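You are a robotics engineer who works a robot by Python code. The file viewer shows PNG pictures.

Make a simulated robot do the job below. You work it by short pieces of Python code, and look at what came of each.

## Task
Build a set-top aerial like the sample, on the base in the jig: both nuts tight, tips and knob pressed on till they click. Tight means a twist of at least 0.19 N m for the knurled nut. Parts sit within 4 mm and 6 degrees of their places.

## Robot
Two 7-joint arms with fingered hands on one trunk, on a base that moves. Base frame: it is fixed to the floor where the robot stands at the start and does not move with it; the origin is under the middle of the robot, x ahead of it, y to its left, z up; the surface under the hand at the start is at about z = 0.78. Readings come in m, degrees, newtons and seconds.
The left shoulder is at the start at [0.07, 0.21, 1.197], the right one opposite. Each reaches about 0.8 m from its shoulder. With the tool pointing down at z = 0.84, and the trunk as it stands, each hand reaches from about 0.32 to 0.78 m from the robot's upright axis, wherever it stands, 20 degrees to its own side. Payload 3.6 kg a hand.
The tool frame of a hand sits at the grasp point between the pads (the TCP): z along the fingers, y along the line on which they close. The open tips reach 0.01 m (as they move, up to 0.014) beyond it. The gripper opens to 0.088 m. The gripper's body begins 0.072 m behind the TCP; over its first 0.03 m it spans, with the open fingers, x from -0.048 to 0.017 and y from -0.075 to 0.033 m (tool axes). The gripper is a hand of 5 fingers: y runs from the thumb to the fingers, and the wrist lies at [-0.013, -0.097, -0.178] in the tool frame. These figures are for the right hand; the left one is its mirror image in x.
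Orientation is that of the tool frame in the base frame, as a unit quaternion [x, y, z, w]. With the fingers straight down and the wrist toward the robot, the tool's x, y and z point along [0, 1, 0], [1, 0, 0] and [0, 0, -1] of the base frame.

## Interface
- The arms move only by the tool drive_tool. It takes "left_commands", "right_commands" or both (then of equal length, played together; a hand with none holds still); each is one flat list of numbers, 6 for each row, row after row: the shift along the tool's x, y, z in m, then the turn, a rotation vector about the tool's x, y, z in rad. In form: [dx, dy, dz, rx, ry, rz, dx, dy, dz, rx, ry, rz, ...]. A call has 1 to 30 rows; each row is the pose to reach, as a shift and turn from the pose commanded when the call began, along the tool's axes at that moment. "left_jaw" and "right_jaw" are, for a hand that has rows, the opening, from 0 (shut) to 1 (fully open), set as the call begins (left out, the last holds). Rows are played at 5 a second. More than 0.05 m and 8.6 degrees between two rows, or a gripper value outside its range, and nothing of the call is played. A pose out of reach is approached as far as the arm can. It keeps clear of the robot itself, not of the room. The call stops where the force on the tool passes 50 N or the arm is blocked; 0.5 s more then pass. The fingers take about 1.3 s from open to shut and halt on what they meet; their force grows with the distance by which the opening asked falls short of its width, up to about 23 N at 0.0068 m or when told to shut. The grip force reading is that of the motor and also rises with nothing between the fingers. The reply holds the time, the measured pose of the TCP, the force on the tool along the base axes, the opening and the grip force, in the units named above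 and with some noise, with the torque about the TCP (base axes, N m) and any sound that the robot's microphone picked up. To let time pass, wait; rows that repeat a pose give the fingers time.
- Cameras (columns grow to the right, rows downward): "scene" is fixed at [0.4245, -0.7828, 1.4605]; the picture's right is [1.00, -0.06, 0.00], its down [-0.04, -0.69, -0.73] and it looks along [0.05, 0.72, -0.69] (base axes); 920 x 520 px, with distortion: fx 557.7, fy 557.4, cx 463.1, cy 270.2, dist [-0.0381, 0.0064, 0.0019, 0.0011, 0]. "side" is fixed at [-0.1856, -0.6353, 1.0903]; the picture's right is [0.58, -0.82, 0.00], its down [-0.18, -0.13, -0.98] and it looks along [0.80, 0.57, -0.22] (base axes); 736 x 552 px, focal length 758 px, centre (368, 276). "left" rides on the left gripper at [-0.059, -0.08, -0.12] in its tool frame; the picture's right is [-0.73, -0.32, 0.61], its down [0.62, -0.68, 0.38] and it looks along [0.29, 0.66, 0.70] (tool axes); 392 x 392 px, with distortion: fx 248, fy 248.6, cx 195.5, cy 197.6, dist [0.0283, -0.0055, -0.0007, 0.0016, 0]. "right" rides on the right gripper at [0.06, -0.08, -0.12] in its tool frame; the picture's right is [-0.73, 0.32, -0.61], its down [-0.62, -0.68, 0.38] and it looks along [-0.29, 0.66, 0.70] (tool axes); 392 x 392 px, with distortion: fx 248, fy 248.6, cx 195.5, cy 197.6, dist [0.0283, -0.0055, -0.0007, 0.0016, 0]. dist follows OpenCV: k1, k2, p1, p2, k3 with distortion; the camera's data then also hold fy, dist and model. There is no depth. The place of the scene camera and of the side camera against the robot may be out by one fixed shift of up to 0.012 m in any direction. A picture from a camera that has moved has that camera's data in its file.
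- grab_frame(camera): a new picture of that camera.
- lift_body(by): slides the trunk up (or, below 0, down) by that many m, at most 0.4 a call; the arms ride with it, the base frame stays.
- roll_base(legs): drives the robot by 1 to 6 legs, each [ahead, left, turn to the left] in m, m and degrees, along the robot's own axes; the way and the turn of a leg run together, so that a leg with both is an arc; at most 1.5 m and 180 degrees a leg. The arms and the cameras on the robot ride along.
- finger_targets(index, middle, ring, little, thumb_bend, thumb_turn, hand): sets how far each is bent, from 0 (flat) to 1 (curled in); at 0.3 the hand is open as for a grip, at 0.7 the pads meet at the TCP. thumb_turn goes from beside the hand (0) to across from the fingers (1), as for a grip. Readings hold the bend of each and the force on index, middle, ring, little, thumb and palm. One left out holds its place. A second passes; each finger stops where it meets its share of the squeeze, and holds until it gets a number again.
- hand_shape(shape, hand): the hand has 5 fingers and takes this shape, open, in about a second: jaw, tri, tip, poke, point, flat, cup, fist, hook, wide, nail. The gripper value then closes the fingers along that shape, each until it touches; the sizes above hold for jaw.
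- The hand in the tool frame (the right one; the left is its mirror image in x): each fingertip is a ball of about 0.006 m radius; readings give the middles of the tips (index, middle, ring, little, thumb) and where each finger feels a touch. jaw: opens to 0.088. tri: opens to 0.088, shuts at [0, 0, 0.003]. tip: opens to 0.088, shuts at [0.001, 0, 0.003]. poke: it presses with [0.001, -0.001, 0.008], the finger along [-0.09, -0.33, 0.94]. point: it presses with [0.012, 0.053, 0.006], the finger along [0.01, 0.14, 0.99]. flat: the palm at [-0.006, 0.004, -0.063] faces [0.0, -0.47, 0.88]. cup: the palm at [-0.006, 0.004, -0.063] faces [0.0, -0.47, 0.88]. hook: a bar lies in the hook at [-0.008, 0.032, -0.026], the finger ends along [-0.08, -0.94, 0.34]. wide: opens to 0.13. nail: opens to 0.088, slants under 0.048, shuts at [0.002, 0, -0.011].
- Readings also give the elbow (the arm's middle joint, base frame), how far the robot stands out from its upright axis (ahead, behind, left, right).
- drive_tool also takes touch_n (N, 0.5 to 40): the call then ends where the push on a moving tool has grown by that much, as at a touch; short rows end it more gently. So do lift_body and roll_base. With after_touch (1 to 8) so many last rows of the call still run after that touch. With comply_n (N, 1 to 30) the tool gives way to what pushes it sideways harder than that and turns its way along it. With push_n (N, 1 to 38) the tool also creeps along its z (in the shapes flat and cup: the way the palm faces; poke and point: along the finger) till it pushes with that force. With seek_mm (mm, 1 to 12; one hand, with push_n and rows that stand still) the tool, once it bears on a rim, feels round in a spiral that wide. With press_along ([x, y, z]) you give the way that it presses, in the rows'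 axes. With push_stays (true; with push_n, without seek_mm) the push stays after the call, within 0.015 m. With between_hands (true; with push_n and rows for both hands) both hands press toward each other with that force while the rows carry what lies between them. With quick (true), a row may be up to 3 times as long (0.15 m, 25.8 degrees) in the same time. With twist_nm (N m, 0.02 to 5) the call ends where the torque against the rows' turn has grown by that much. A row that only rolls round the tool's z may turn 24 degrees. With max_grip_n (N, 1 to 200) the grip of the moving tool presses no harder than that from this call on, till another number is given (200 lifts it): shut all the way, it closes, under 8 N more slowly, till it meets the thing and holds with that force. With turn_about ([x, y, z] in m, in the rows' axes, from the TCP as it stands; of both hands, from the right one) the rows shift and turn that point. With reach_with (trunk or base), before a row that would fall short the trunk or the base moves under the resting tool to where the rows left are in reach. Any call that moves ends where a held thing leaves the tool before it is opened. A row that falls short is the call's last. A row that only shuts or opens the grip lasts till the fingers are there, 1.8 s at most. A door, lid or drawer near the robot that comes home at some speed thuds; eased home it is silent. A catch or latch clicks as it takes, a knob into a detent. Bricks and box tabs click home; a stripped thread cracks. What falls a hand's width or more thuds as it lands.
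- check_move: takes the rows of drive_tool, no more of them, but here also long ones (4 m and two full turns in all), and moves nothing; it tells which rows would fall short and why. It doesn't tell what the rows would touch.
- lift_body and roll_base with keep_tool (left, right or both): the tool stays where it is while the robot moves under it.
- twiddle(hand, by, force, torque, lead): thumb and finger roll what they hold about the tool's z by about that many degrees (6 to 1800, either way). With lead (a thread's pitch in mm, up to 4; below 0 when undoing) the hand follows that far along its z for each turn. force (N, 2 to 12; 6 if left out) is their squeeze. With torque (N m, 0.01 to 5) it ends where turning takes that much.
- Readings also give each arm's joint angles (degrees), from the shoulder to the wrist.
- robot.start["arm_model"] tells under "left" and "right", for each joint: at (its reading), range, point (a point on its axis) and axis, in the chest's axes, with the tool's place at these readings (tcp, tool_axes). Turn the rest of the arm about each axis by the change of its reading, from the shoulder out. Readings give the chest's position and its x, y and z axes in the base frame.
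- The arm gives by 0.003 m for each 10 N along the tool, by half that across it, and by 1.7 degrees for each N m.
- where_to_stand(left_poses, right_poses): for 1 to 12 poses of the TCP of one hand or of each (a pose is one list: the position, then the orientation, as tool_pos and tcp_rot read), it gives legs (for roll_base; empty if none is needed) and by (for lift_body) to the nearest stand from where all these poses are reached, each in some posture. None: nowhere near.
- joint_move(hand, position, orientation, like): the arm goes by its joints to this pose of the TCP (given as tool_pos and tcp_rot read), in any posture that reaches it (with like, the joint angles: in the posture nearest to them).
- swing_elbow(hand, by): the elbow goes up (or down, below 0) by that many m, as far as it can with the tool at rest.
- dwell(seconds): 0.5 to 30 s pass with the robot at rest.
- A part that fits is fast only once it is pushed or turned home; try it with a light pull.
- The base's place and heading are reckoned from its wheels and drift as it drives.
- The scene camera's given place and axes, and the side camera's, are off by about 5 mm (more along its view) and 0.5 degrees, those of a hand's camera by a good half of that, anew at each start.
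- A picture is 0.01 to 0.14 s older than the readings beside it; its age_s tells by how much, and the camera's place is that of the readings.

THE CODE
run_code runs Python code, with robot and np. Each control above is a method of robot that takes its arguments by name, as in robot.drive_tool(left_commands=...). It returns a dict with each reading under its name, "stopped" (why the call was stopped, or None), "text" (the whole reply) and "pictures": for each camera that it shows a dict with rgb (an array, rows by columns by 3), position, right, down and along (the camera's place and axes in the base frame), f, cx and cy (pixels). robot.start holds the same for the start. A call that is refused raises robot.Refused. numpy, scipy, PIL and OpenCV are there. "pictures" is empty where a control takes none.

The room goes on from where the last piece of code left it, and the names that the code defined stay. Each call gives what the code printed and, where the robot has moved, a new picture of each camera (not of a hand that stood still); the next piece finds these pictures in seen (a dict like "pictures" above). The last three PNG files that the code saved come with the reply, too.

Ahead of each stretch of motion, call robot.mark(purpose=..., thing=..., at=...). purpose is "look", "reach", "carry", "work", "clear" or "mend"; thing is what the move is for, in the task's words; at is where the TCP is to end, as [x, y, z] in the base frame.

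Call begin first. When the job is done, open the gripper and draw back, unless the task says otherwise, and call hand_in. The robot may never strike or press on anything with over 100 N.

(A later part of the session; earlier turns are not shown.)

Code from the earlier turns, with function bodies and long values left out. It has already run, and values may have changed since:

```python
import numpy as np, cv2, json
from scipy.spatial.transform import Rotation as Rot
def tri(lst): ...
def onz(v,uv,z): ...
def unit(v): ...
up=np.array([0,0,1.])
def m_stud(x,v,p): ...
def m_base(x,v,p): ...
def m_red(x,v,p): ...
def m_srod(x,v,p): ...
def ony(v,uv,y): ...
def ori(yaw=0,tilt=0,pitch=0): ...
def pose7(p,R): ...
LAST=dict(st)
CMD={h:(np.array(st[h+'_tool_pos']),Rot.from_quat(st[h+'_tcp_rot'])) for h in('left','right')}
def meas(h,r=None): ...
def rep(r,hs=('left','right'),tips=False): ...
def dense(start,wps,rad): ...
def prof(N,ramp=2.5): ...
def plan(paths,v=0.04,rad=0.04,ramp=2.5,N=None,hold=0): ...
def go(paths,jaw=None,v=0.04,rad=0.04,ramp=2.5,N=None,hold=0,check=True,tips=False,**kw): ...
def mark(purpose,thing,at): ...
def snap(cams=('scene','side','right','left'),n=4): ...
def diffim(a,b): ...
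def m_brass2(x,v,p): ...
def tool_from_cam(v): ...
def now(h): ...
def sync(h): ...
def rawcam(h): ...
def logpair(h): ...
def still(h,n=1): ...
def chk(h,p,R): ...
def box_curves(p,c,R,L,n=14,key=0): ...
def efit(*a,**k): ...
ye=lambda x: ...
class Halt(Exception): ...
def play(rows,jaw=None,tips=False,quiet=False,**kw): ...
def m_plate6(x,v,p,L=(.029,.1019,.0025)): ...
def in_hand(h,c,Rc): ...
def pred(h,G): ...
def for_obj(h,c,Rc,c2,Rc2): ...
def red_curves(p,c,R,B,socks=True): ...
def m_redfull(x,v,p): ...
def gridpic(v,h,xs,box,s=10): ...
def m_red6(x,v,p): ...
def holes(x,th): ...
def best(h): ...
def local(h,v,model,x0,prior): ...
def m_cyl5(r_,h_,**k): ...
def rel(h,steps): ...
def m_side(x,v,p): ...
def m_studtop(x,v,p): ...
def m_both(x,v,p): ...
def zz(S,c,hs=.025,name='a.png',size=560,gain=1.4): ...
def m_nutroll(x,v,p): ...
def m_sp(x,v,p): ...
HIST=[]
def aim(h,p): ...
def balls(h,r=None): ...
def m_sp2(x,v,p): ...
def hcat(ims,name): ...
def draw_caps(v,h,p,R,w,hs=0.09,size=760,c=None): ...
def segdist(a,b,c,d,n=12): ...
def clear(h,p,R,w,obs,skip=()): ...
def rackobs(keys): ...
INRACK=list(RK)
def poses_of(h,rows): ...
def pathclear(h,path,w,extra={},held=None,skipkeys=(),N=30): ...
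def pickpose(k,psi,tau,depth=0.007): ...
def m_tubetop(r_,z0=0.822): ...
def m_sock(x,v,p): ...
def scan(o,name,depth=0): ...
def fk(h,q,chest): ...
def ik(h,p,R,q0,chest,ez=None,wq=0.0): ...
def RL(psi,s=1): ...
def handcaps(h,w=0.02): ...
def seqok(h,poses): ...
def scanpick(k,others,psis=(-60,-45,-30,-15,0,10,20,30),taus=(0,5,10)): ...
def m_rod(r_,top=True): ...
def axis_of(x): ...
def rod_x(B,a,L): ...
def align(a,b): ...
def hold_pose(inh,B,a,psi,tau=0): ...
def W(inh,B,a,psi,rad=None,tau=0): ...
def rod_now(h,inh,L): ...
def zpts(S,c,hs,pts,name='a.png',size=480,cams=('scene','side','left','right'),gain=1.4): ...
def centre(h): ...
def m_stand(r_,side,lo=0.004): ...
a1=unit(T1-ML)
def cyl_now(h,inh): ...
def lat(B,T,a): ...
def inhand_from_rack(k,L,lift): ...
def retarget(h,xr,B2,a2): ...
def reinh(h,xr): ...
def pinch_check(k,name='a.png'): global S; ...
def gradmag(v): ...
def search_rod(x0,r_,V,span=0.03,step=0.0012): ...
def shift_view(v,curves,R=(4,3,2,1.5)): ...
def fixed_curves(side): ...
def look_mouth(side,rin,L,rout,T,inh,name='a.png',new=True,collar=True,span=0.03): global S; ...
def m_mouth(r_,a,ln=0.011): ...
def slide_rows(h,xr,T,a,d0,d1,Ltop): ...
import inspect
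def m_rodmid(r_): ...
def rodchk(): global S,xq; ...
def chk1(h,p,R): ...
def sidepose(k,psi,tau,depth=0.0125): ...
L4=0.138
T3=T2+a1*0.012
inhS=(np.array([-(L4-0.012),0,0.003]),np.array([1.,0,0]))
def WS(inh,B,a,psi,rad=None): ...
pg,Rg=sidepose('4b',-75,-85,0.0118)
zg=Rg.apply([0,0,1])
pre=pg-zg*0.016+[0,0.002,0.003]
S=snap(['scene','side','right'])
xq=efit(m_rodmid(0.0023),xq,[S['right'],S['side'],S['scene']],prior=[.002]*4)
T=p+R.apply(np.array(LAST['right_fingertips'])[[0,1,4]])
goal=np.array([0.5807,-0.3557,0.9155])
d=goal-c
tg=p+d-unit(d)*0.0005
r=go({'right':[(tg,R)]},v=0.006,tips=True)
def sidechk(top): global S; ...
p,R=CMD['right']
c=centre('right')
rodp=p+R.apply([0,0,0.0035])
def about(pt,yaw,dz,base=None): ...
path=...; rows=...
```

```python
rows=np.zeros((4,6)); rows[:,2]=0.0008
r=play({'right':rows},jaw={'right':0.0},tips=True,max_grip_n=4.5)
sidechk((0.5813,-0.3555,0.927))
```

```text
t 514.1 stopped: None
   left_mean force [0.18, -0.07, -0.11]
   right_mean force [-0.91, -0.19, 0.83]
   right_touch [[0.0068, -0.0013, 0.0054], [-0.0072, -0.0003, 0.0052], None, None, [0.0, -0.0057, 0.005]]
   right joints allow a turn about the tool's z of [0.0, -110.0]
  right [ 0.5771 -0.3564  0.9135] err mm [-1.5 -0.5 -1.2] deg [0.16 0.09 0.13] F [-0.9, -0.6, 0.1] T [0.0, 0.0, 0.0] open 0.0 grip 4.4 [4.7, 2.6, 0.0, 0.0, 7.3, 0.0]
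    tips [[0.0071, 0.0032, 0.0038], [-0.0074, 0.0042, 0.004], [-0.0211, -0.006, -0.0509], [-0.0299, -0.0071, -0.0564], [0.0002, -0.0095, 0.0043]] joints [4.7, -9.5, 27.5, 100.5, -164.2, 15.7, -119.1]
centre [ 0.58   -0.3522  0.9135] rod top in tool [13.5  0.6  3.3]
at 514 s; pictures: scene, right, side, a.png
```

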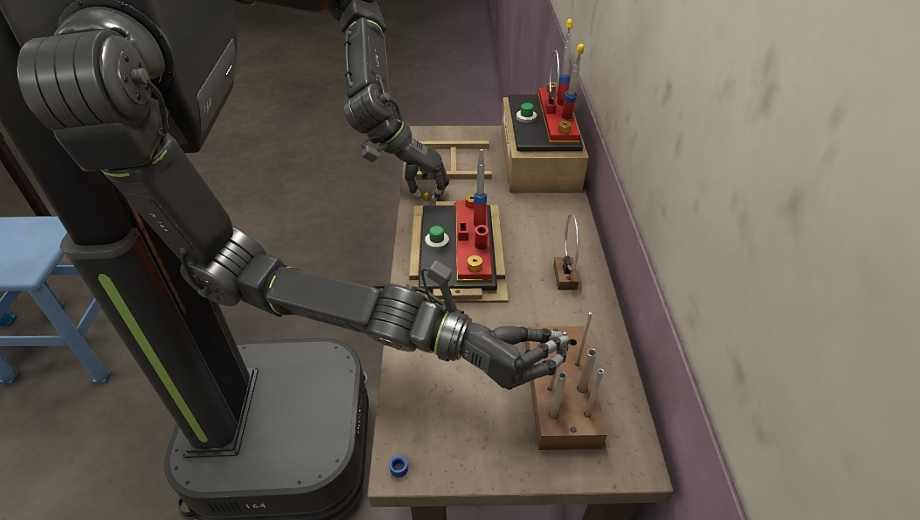

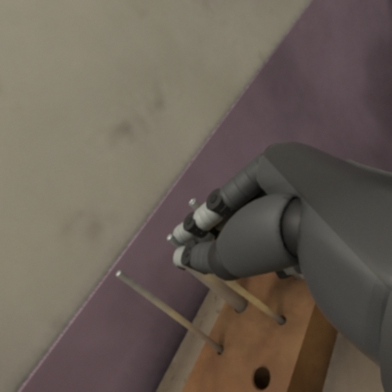

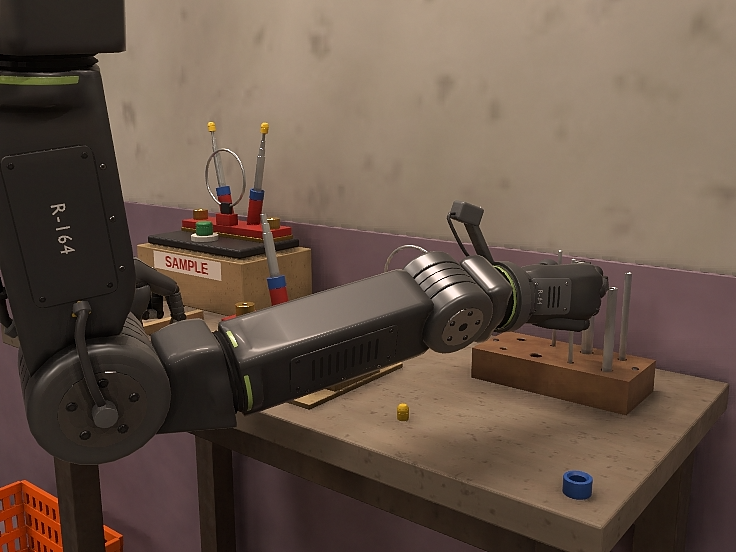

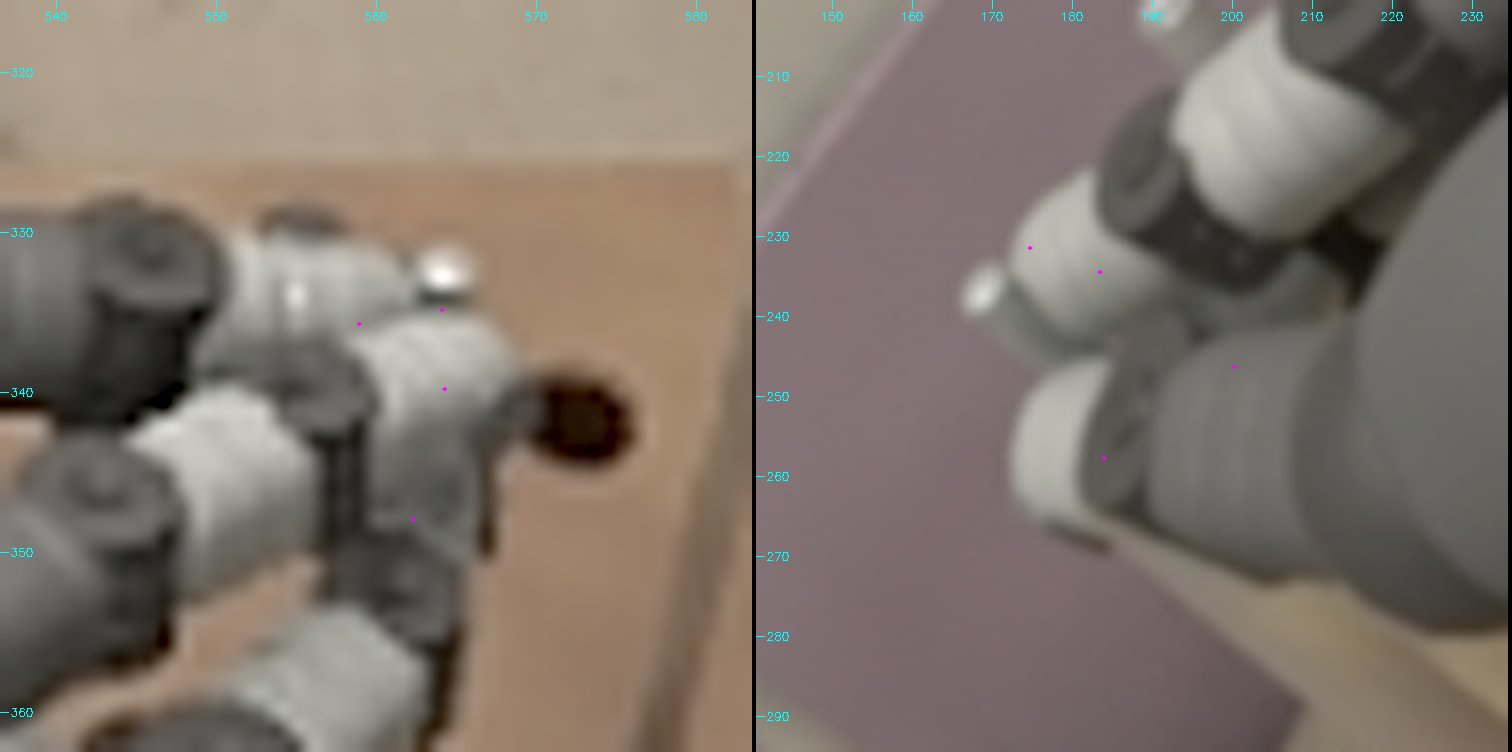

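```python
p,R=best('right'); g=p+R.apply([0,-0.0032,0.006]); ar=unit(g-np.array([0.5770,-0.3571,0.822])); print(g,ar)
def about2(pt,ax,yaw,d,base=None):
    p,R=base or CMD['right']; Q=Rot.from_rotvec(np.array(ax)*np.radians(yaw)); return (np.array(pt)+Q.apply(p-pt)+np.array(ax)*d,Q*R)
gc=CMD['right'][0]+CMD['right'][1].apply([0,-0.0032,0.006])
inh=(R.inv().apply(g-ar*(L4-0.0135)-p),R.inv().apply(ar)); print(inh)
w=about2(gc,ar,11,0.018)
mark('carry','thinnest rod of the left whip',w[0])
r=go({'right':[w]},N=5,tips=True); print(r['right_elbow'])
sidechk(g+ar*(0.018+0.0135))
```

```text
[ 0.5817 -0.3514  0.9133] [0.0516 0.0621 0.9967]
(array([-0.1243,  0.0029,  0.0087]), array([ 0.9986, -0.0489, -0.022 ]))
t 515.7 stopped: None
   right_touch [None, [-0.0085, -0.0002, 0.0051], None, None, None]
   right joints allow a turn about the tool's z of [60.0, -130.0]
  right [ 0.5791 -0.3573  0.9336] err mm [-1.4 -1.6  0.9] deg [-0.1   0.02 -0.05] F [-1.3, -2.0, 2.5] T [-0.05, -0.01, 0.0] open 0.0 grip 4.3 [0.0, 2.7, 0.1, 0.0, 0.0, 0.0]
    tips [[0.0071, -0.0009, 0.0025], [-0.0067, 0.0019, 0.0025], [-0.0209, -0.0042, -0.0529], [-0.0296, -0.0055, -0.0571], [-0.0009, -0.0029, 0.0033]] joints [1.4, 5.0, 20.7, 101.7, -151.4, 21.3, -116.3]
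[0.1036, -0.2479, 0.8911]
centre [ 0.5813 -0.3552  0.9321] rod top in tool [12.6 -5.7  6. ]
at 516 s; pictures: scene, right, side, a.png
```

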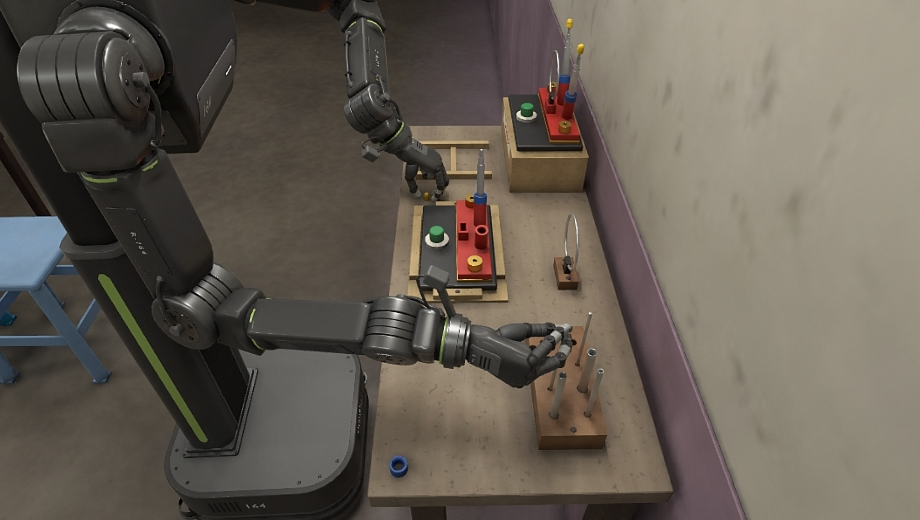

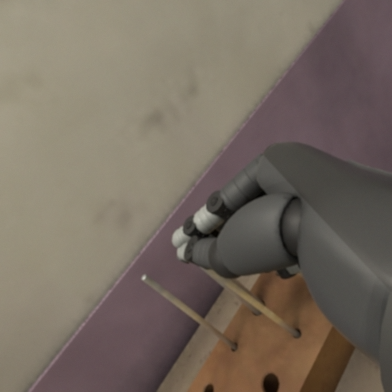

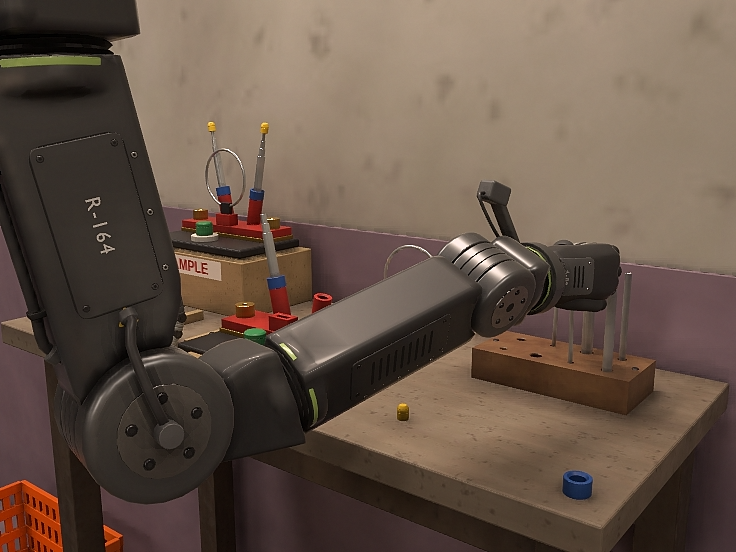

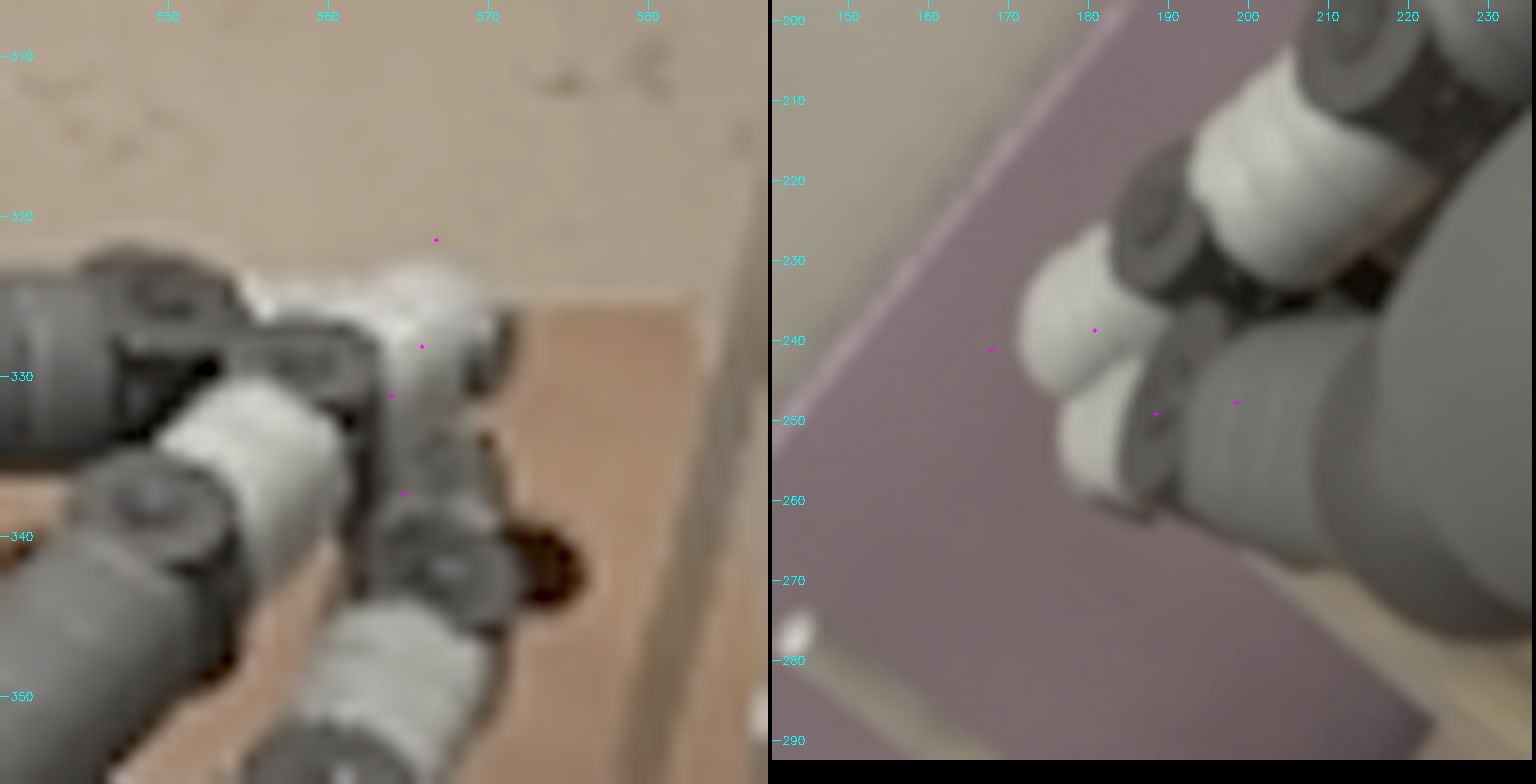

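```python
H4=np.array([0.5768,-0.357])
Rg=ori(-73,-86); gp=np.array([0.5816,-0.3538,0.9155]); pg=gp-Rg.apply([0,-0.003,0.004])
p,R=CMD['right']; tg=pg+np.array([0.0012,0.0004,0.001]); print(p,tg)
pathclear('right',[(tg,Rg)],0.015,skipkeys=('4b',))
rows=plan({'right':[(tg,Rg)]},N=6)['right']; rows=np.vstack([np.zeros((1,6)),rows])
c=robot.check_move(right_commands=[float(x) for x in rows.ravel()]); print(c['text'][:100]); assert 'every row' in c['text']
mark('mend','thinnest rod of the left whip',pg)
r=play({'right':rows},jaw={'right':0.016},tips=True)
sidechk((0.581,-0.3522,0.927))
```

```text
[ 0.5805 -0.3557  0.9327] [ 0.5799 -0.3574  0.9168]
clear mm [(np.float64(-0.7), 7, '2b', 29)]
every row is in reach
right fingertips at the last pose, as now bent (base frame): [[0.582, -0.356, 
t 518.1 stopped: None
   right joints allow a turn about the tool's z of [10.0, -120.0]
  right [ 0.5803 -0.3583  0.9161] err mm [ 0.4 -0.9 -0.7] deg [-0.02  0.43  0.51] F [0.5, -0.4, -0.9] T [-0.01, -0.02, 0.01] open 0.0175 grip 0.0 [0.1, 0.1, 0.0, 0.1, 0.0, 0.0]
    tips [[0.0068, 0.0137, 0.0036], [-0.0068, 0.0143, 0.0023], [-0.0209, -0.0058, -0.0465], [-0.0292, -0.0073, -0.0524], [-0.0004, -0.0151, 0.0031]] joints [3.2, -4.7, 24.4, 99.9, -163.8, 15.2, -114.1]
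centre [ 0.5827 -0.3569  0.9158] rod top in tool [11.  -5.5  1.9]
at 518 s; pictures: scene, right, side, a.png
```

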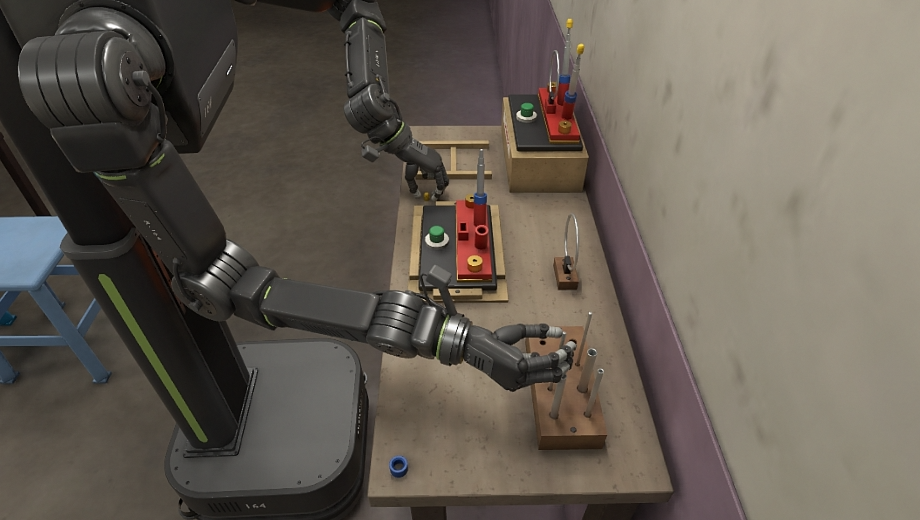

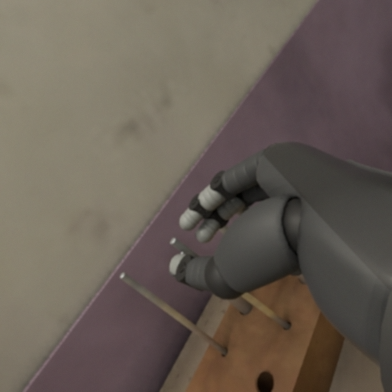

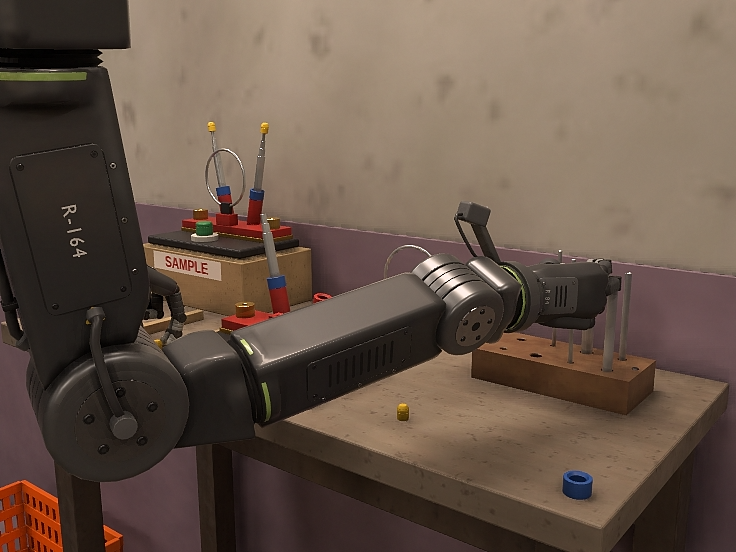

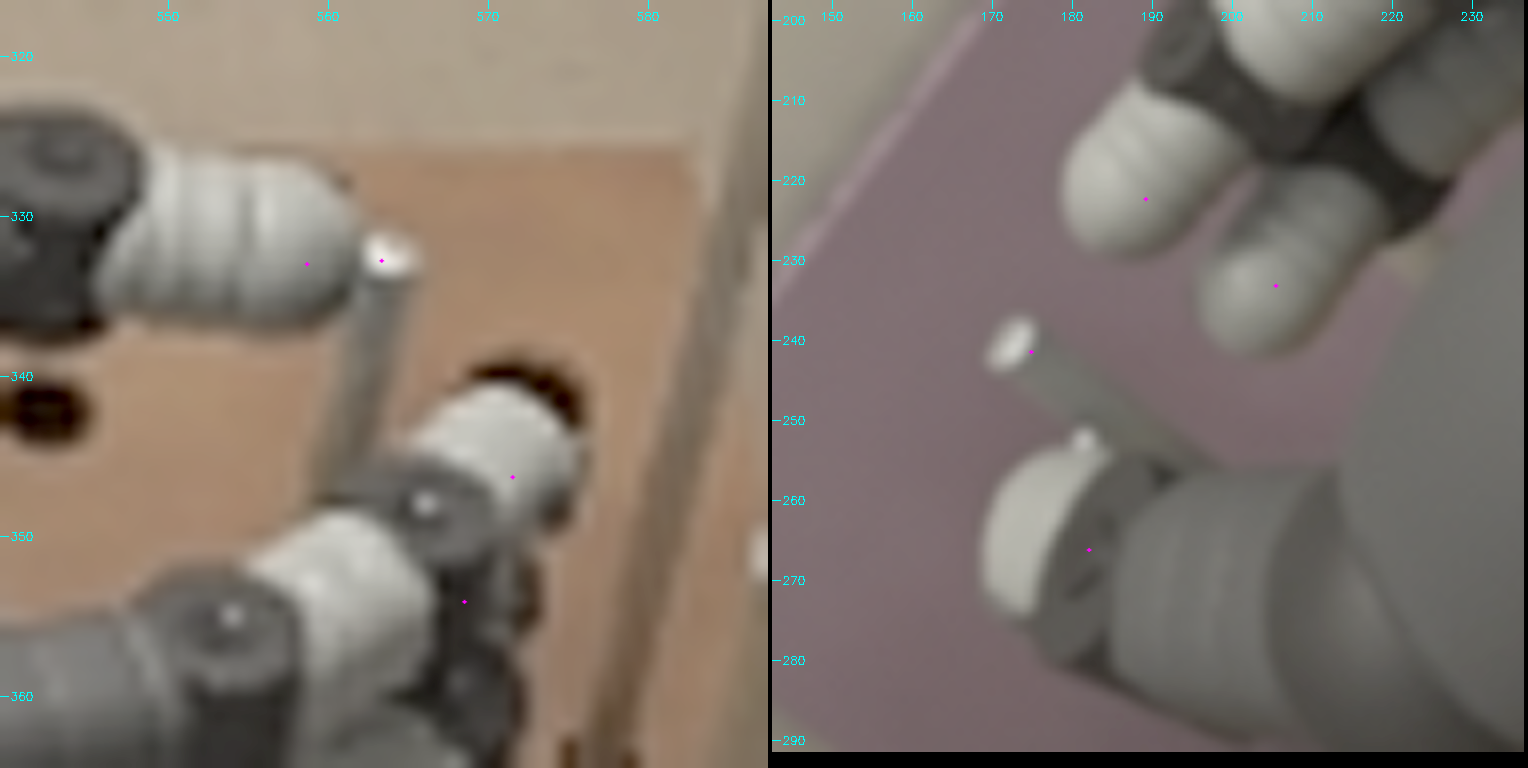

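```python
r=play(still('right',4),jaw={'right':0.0},tips=True,max_grip_n=4.0)
p,R=best('right'); t=r['right_touch']; gt=(np.mean([t[0],t[1]],0)+np.array(t[4]))/2; g=p+R.apply(gt); print(gt,g,'offset from hole',(g[:2]-H4)*1000)
sidechk(g+[0.0005,0.0002,0.0115])
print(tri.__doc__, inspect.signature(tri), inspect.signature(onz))
```

```text
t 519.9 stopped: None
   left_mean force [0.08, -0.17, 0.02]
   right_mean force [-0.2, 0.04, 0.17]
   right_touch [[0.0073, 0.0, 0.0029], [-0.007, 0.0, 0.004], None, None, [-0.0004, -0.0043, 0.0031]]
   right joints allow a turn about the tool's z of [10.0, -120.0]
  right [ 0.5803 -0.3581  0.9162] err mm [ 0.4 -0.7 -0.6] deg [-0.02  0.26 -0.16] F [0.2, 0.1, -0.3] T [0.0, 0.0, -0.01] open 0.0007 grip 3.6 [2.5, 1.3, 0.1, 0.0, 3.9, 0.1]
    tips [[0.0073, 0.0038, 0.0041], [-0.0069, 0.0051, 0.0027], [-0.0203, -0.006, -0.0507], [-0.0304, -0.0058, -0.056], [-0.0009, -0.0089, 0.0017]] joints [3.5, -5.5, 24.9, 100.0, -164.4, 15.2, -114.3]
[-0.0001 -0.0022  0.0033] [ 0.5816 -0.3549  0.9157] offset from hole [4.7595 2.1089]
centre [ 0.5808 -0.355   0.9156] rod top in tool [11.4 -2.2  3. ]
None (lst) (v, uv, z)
at 520 s; pictures: scene, right, side, a.png
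```

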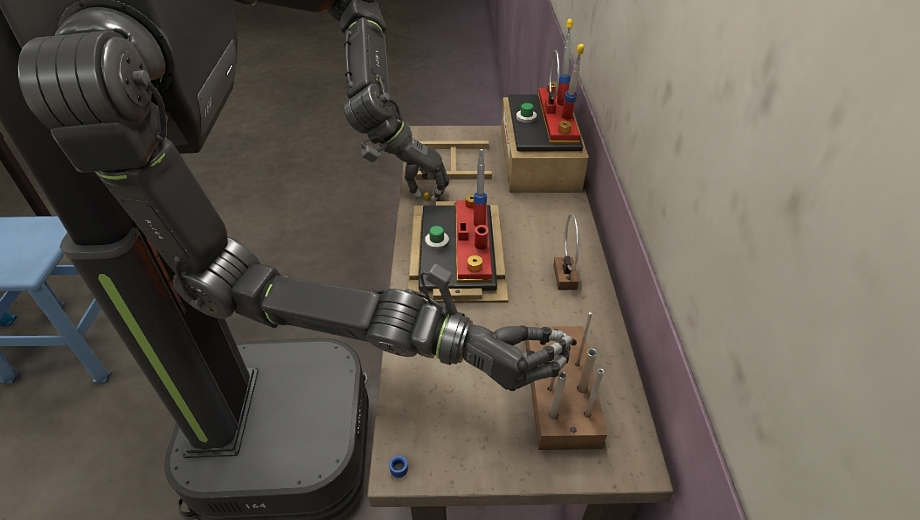

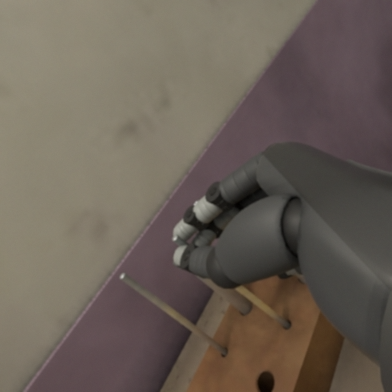

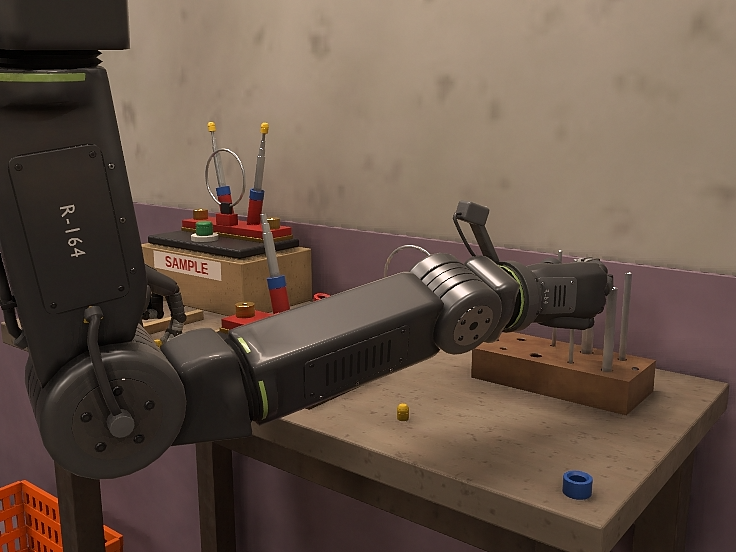

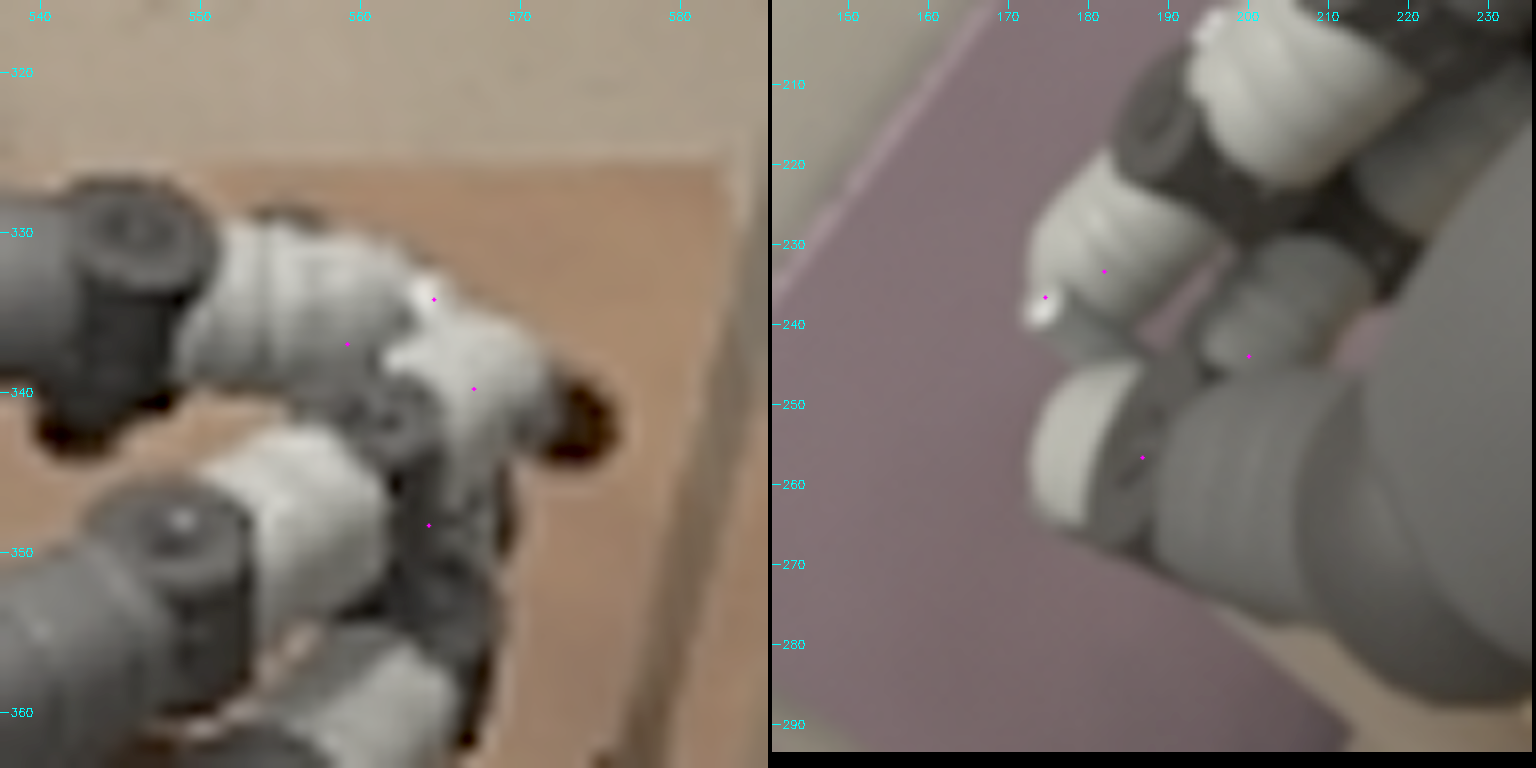

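```python
p,R=CMD['right']; gc=p+R.apply(gt)
lean=unit([0.0045,0.0022,0.108]); Q=align(lean,up)
st_=[]
for f,dz,yw in ((0.4,0,1),(0.9,0.0005,2),(1,0.003,3),(1,0.007,4),(1,0.012,5),(1,0.015,6)):
    Qi=Rot.from_euler('z',yw,degrees=True)*Rot.from_rotvec(Q.as_rotvec()*f); pi=gc+np.array([-0.004*f,-0.0015*f,dz])+Qi.apply(p-gc)
    st_.append(np.concatenate([pi-p,np.degrees(Qi.as_rotvec())]))
rows=rel('right',st_)
c=robot.check_move(right_commands=[float(x) for x in rows['right'].ravel()]); print(c['text'][:200]); assert 'every row' in c['text']
mark('carry','thinnest rod of the left whip',p+st_[-1][:3])
r=play(rows,tips=True)
p,R=best('right'); g=p+R.apply(gt); print(g,'offset from hole',(g[:2]-H4)*1000)
sidechk(g+[0,0,0.0115])
```

```text
every row is in reach
right fingertips at the last pose, as now bent (base frame): [[0.581, -0.361, 0.938], [0.581, -0.363, 0.924], [0.526, -0.374, 0.912], [0.521, -0.376, 0.902], [0.574, -0.35, 0.931
t 521.6 stopped: None
   right_touch [[0.0066, -0.0002, 0.0041], [-0.0064, 0.0004, 0.0042], None, None, [0.0003, -0.0039, 0.0028]]
   right joints allow a turn about the tool's z of [360.0, -120.0]
  right [ 0.5765 -0.3596  0.9319] err mm [ 0.3 -0.4  0.3] deg [-0.13  0.33 -0.25] F [0.0, 0.5, 0.6] T [0.02, 0.0, 0.02] open 0.0 grip 4.0 [2.6, 1.0, 0.0, 0.0, 3.7, 0.1]
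    tips [[0.0073, 0.0038, 0.0041], [-0.0069, 0.0051, 0.0027], [-0.0218, -0.0056, -0.0526], [-0.0304, -0.0058, -0.056], [-0.0009, -0.0089, 0.0017]] joints [1.0, 2.3, 21.6, 100.9, -151.6, 15.8, -116.4]
[ 0.5786 -0.3559  0.931 ] offset from hole [1.8499 1.0574]
centre [ 0.5779 -0.3562  0.9308] rod top in tool [11.4 -2.3  2.9]
at 522 s; pictures: scene, right, side, a.png
```

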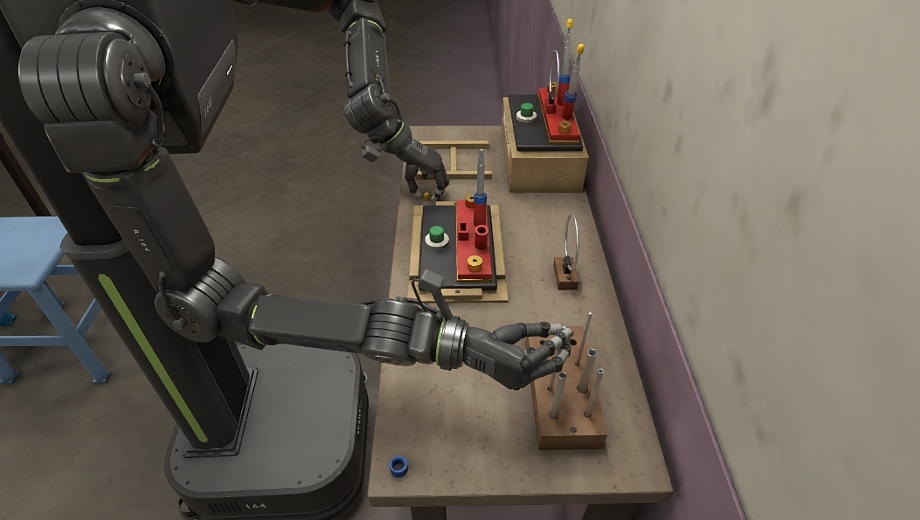

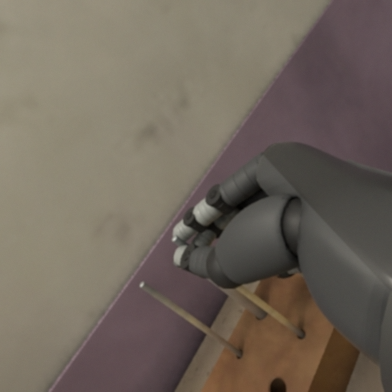

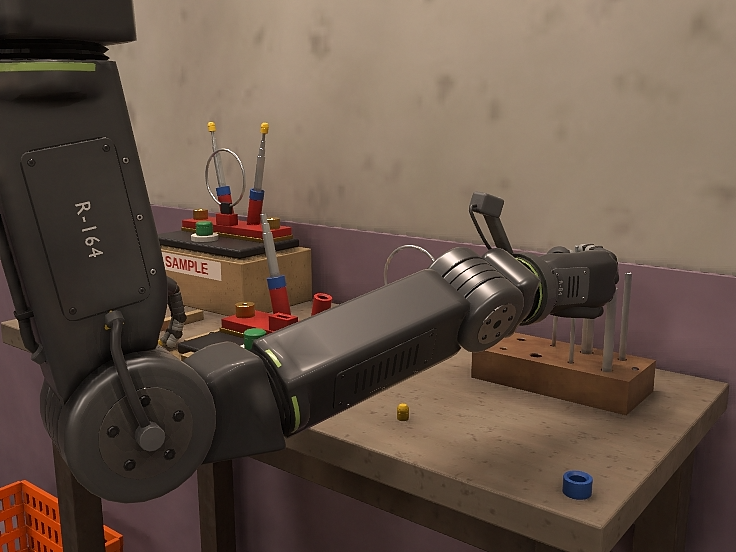

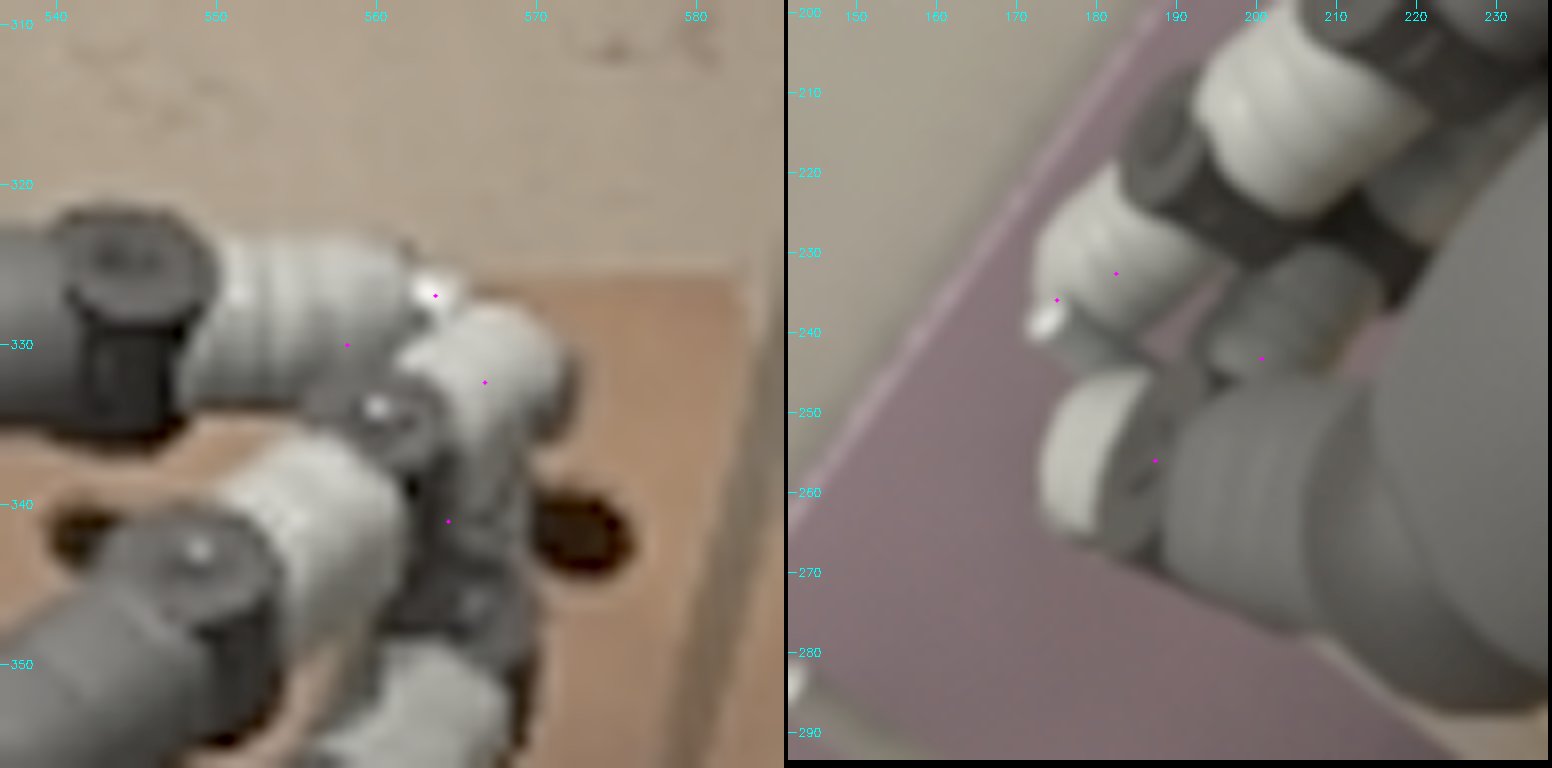

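```python
p,R=best('right'); ar=unit(g-np.array([0.577,-0.357,0.822])); inh=(gt-R.inv().apply(ar)*(L4-0.0115),R.inv().apply(ar)); print(inh)
INRACK.remove('4b')
gc=CMD['right'][0]+CMD['right'][1].apply(gt)
path=[about2(gc,up,12,0.026)+(0.012,),WS(inh,(0.560,-0.30,0.875),up,-42,0.05),WS(inh,(0.535,-0.20,0.915),up,-28)]
pathclear('right',path,0.005,held=(inh[0],inh[0]+inh[1]*L4,0.0023))
rows=plan({'right':path},v=0.022)['right']; print(len(rows))
for j,(pp,RR) in enumerate(poses_of('right',rows)): print(j,pp+RR.apply(inh[0]))
print(seqok('right',[q[:2] for q in path]+[WS(inh,T3+a1*0.012,a1,-15),WS(inh,T3-a1*0.112,a1,-15)]))
```

```text
(array([-0.1266, -0.0006,  0.0047]), array([ 0.9999, -0.0119, -0.0116]))
clear mm [(np.float64(8.5), 11, '2b', 0), (np.float64(33.5), 'held', '1b', 0), (np.float64(47.0), 'held', '4a', 10), (np.float64(52.6), 'held', '3b', 6)]
14
0 [ 0.5771 -0.3571  0.8066]
1 [ 0.5772 -0.3571  0.8115]
2 [ 0.5773 -0.3572  0.8197]
3 [ 0.5773 -0.357   0.828 ]
4 [ 0.5742 -0.3468  0.839 ]
5 [ 0.5692 -0.3301  0.8519]
6 [ 0.564  -0.3126  0.8642]
7 [ 0.5589 -0.2941  0.875 ]
8 [ 0.5538 -0.2749  0.8844]
9 [ 0.5488 -0.2553  0.8929]
10 [ 0.5439 -0.2355  0.9008]
11 [ 0.539  -0.2158  0.9087]
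12 [ 0.536  -0.2039  0.9134]
13 [ 0.535 -0.2    0.915]
(True, 'every row is in reach')
at 522 s; pictures: scene, side
```

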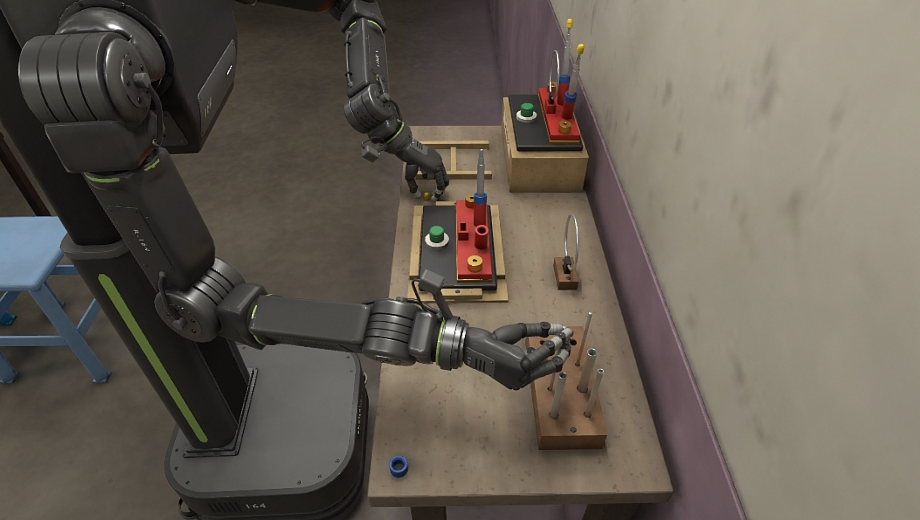

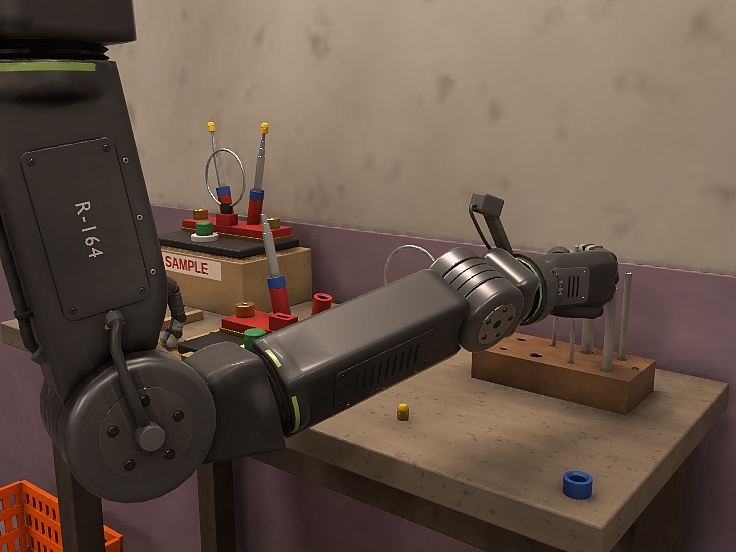

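```python
ms=m_mouth(0.0035,a1); xm=efit(ms,T3,[S['scene'],S['side']],Rs=(2,1.5,1.2),prior=[.002,.002,.002]); print(T3,xm)
SM=S
zpts(S,xm-a1*0.01,0.022,lambda v,p:ms(xm,v,p),cams=('scene','side'),size=620,name='b.png')
path=[about2(gc,up,14,0.034)+(0.012,),WS(inh,(0.560,-0.30,0.88),up,-42,0.05),WS(inh,(0.535,-0.20,0.915),up,-28)]
mark('carry','thinnest rod of the left whip',path[-1][0])
r=go({'right':path},v=0.022,tips=True); print(r['right_elbow'])
S=snap(['scene','side','right']); HIST.append(S)
x0r=rod_now('right',inh,L4); print(x0r)
zpts(S,x0r[:3]+[0,0,0.04],0.07,lambda v,p:m_rod(0.0023)(x0r,v,p),cams=('scene','side','right'),size=620)
```

```text
[0.5117 0.0237 0.9539] [0.512  0.0248 0.954 ]
t 525.1 stopped: None
   right_touch [[0.007, 0.0, 0.0051], [-0.009, 0.001, 0.0038], None, None, [0.0008, -0.0036, 0.004]]
   right joints allow a turn about the tool's z of [160.0, -120.0]
  right [ 0.5359 -0.2048  1.0417] err mm [ 0.5 -0.9  0.1] deg [-0.15  0.26 -0.13] F [0.4, 0.2, 0.6] T [0.0, -0.03, 0.01] open 0.0 grip 4.5 [2.0, 1.3, 0.0, 0.1, 3.4, 0.0]
    tips [[0.0073, 0.0034, 0.0036], [-0.0069, 0.0051, 0.0027], [-0.0208, -0.0041, -0.0533], [-0.0308, -0.0059, -0.0581], [0.0006, -0.0093, 0.0028]] joints [-1.1, 32.2, 1.1, 119.5, -123.7, 26.7, -108.6]
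[0.0953, -0.3733, 0.9387]
[ 0.5346 -0.2012  0.915   0.0004  0.0001  0.138 ]
at 525 s; pictures: scene, right, side, b.png, a.png
```

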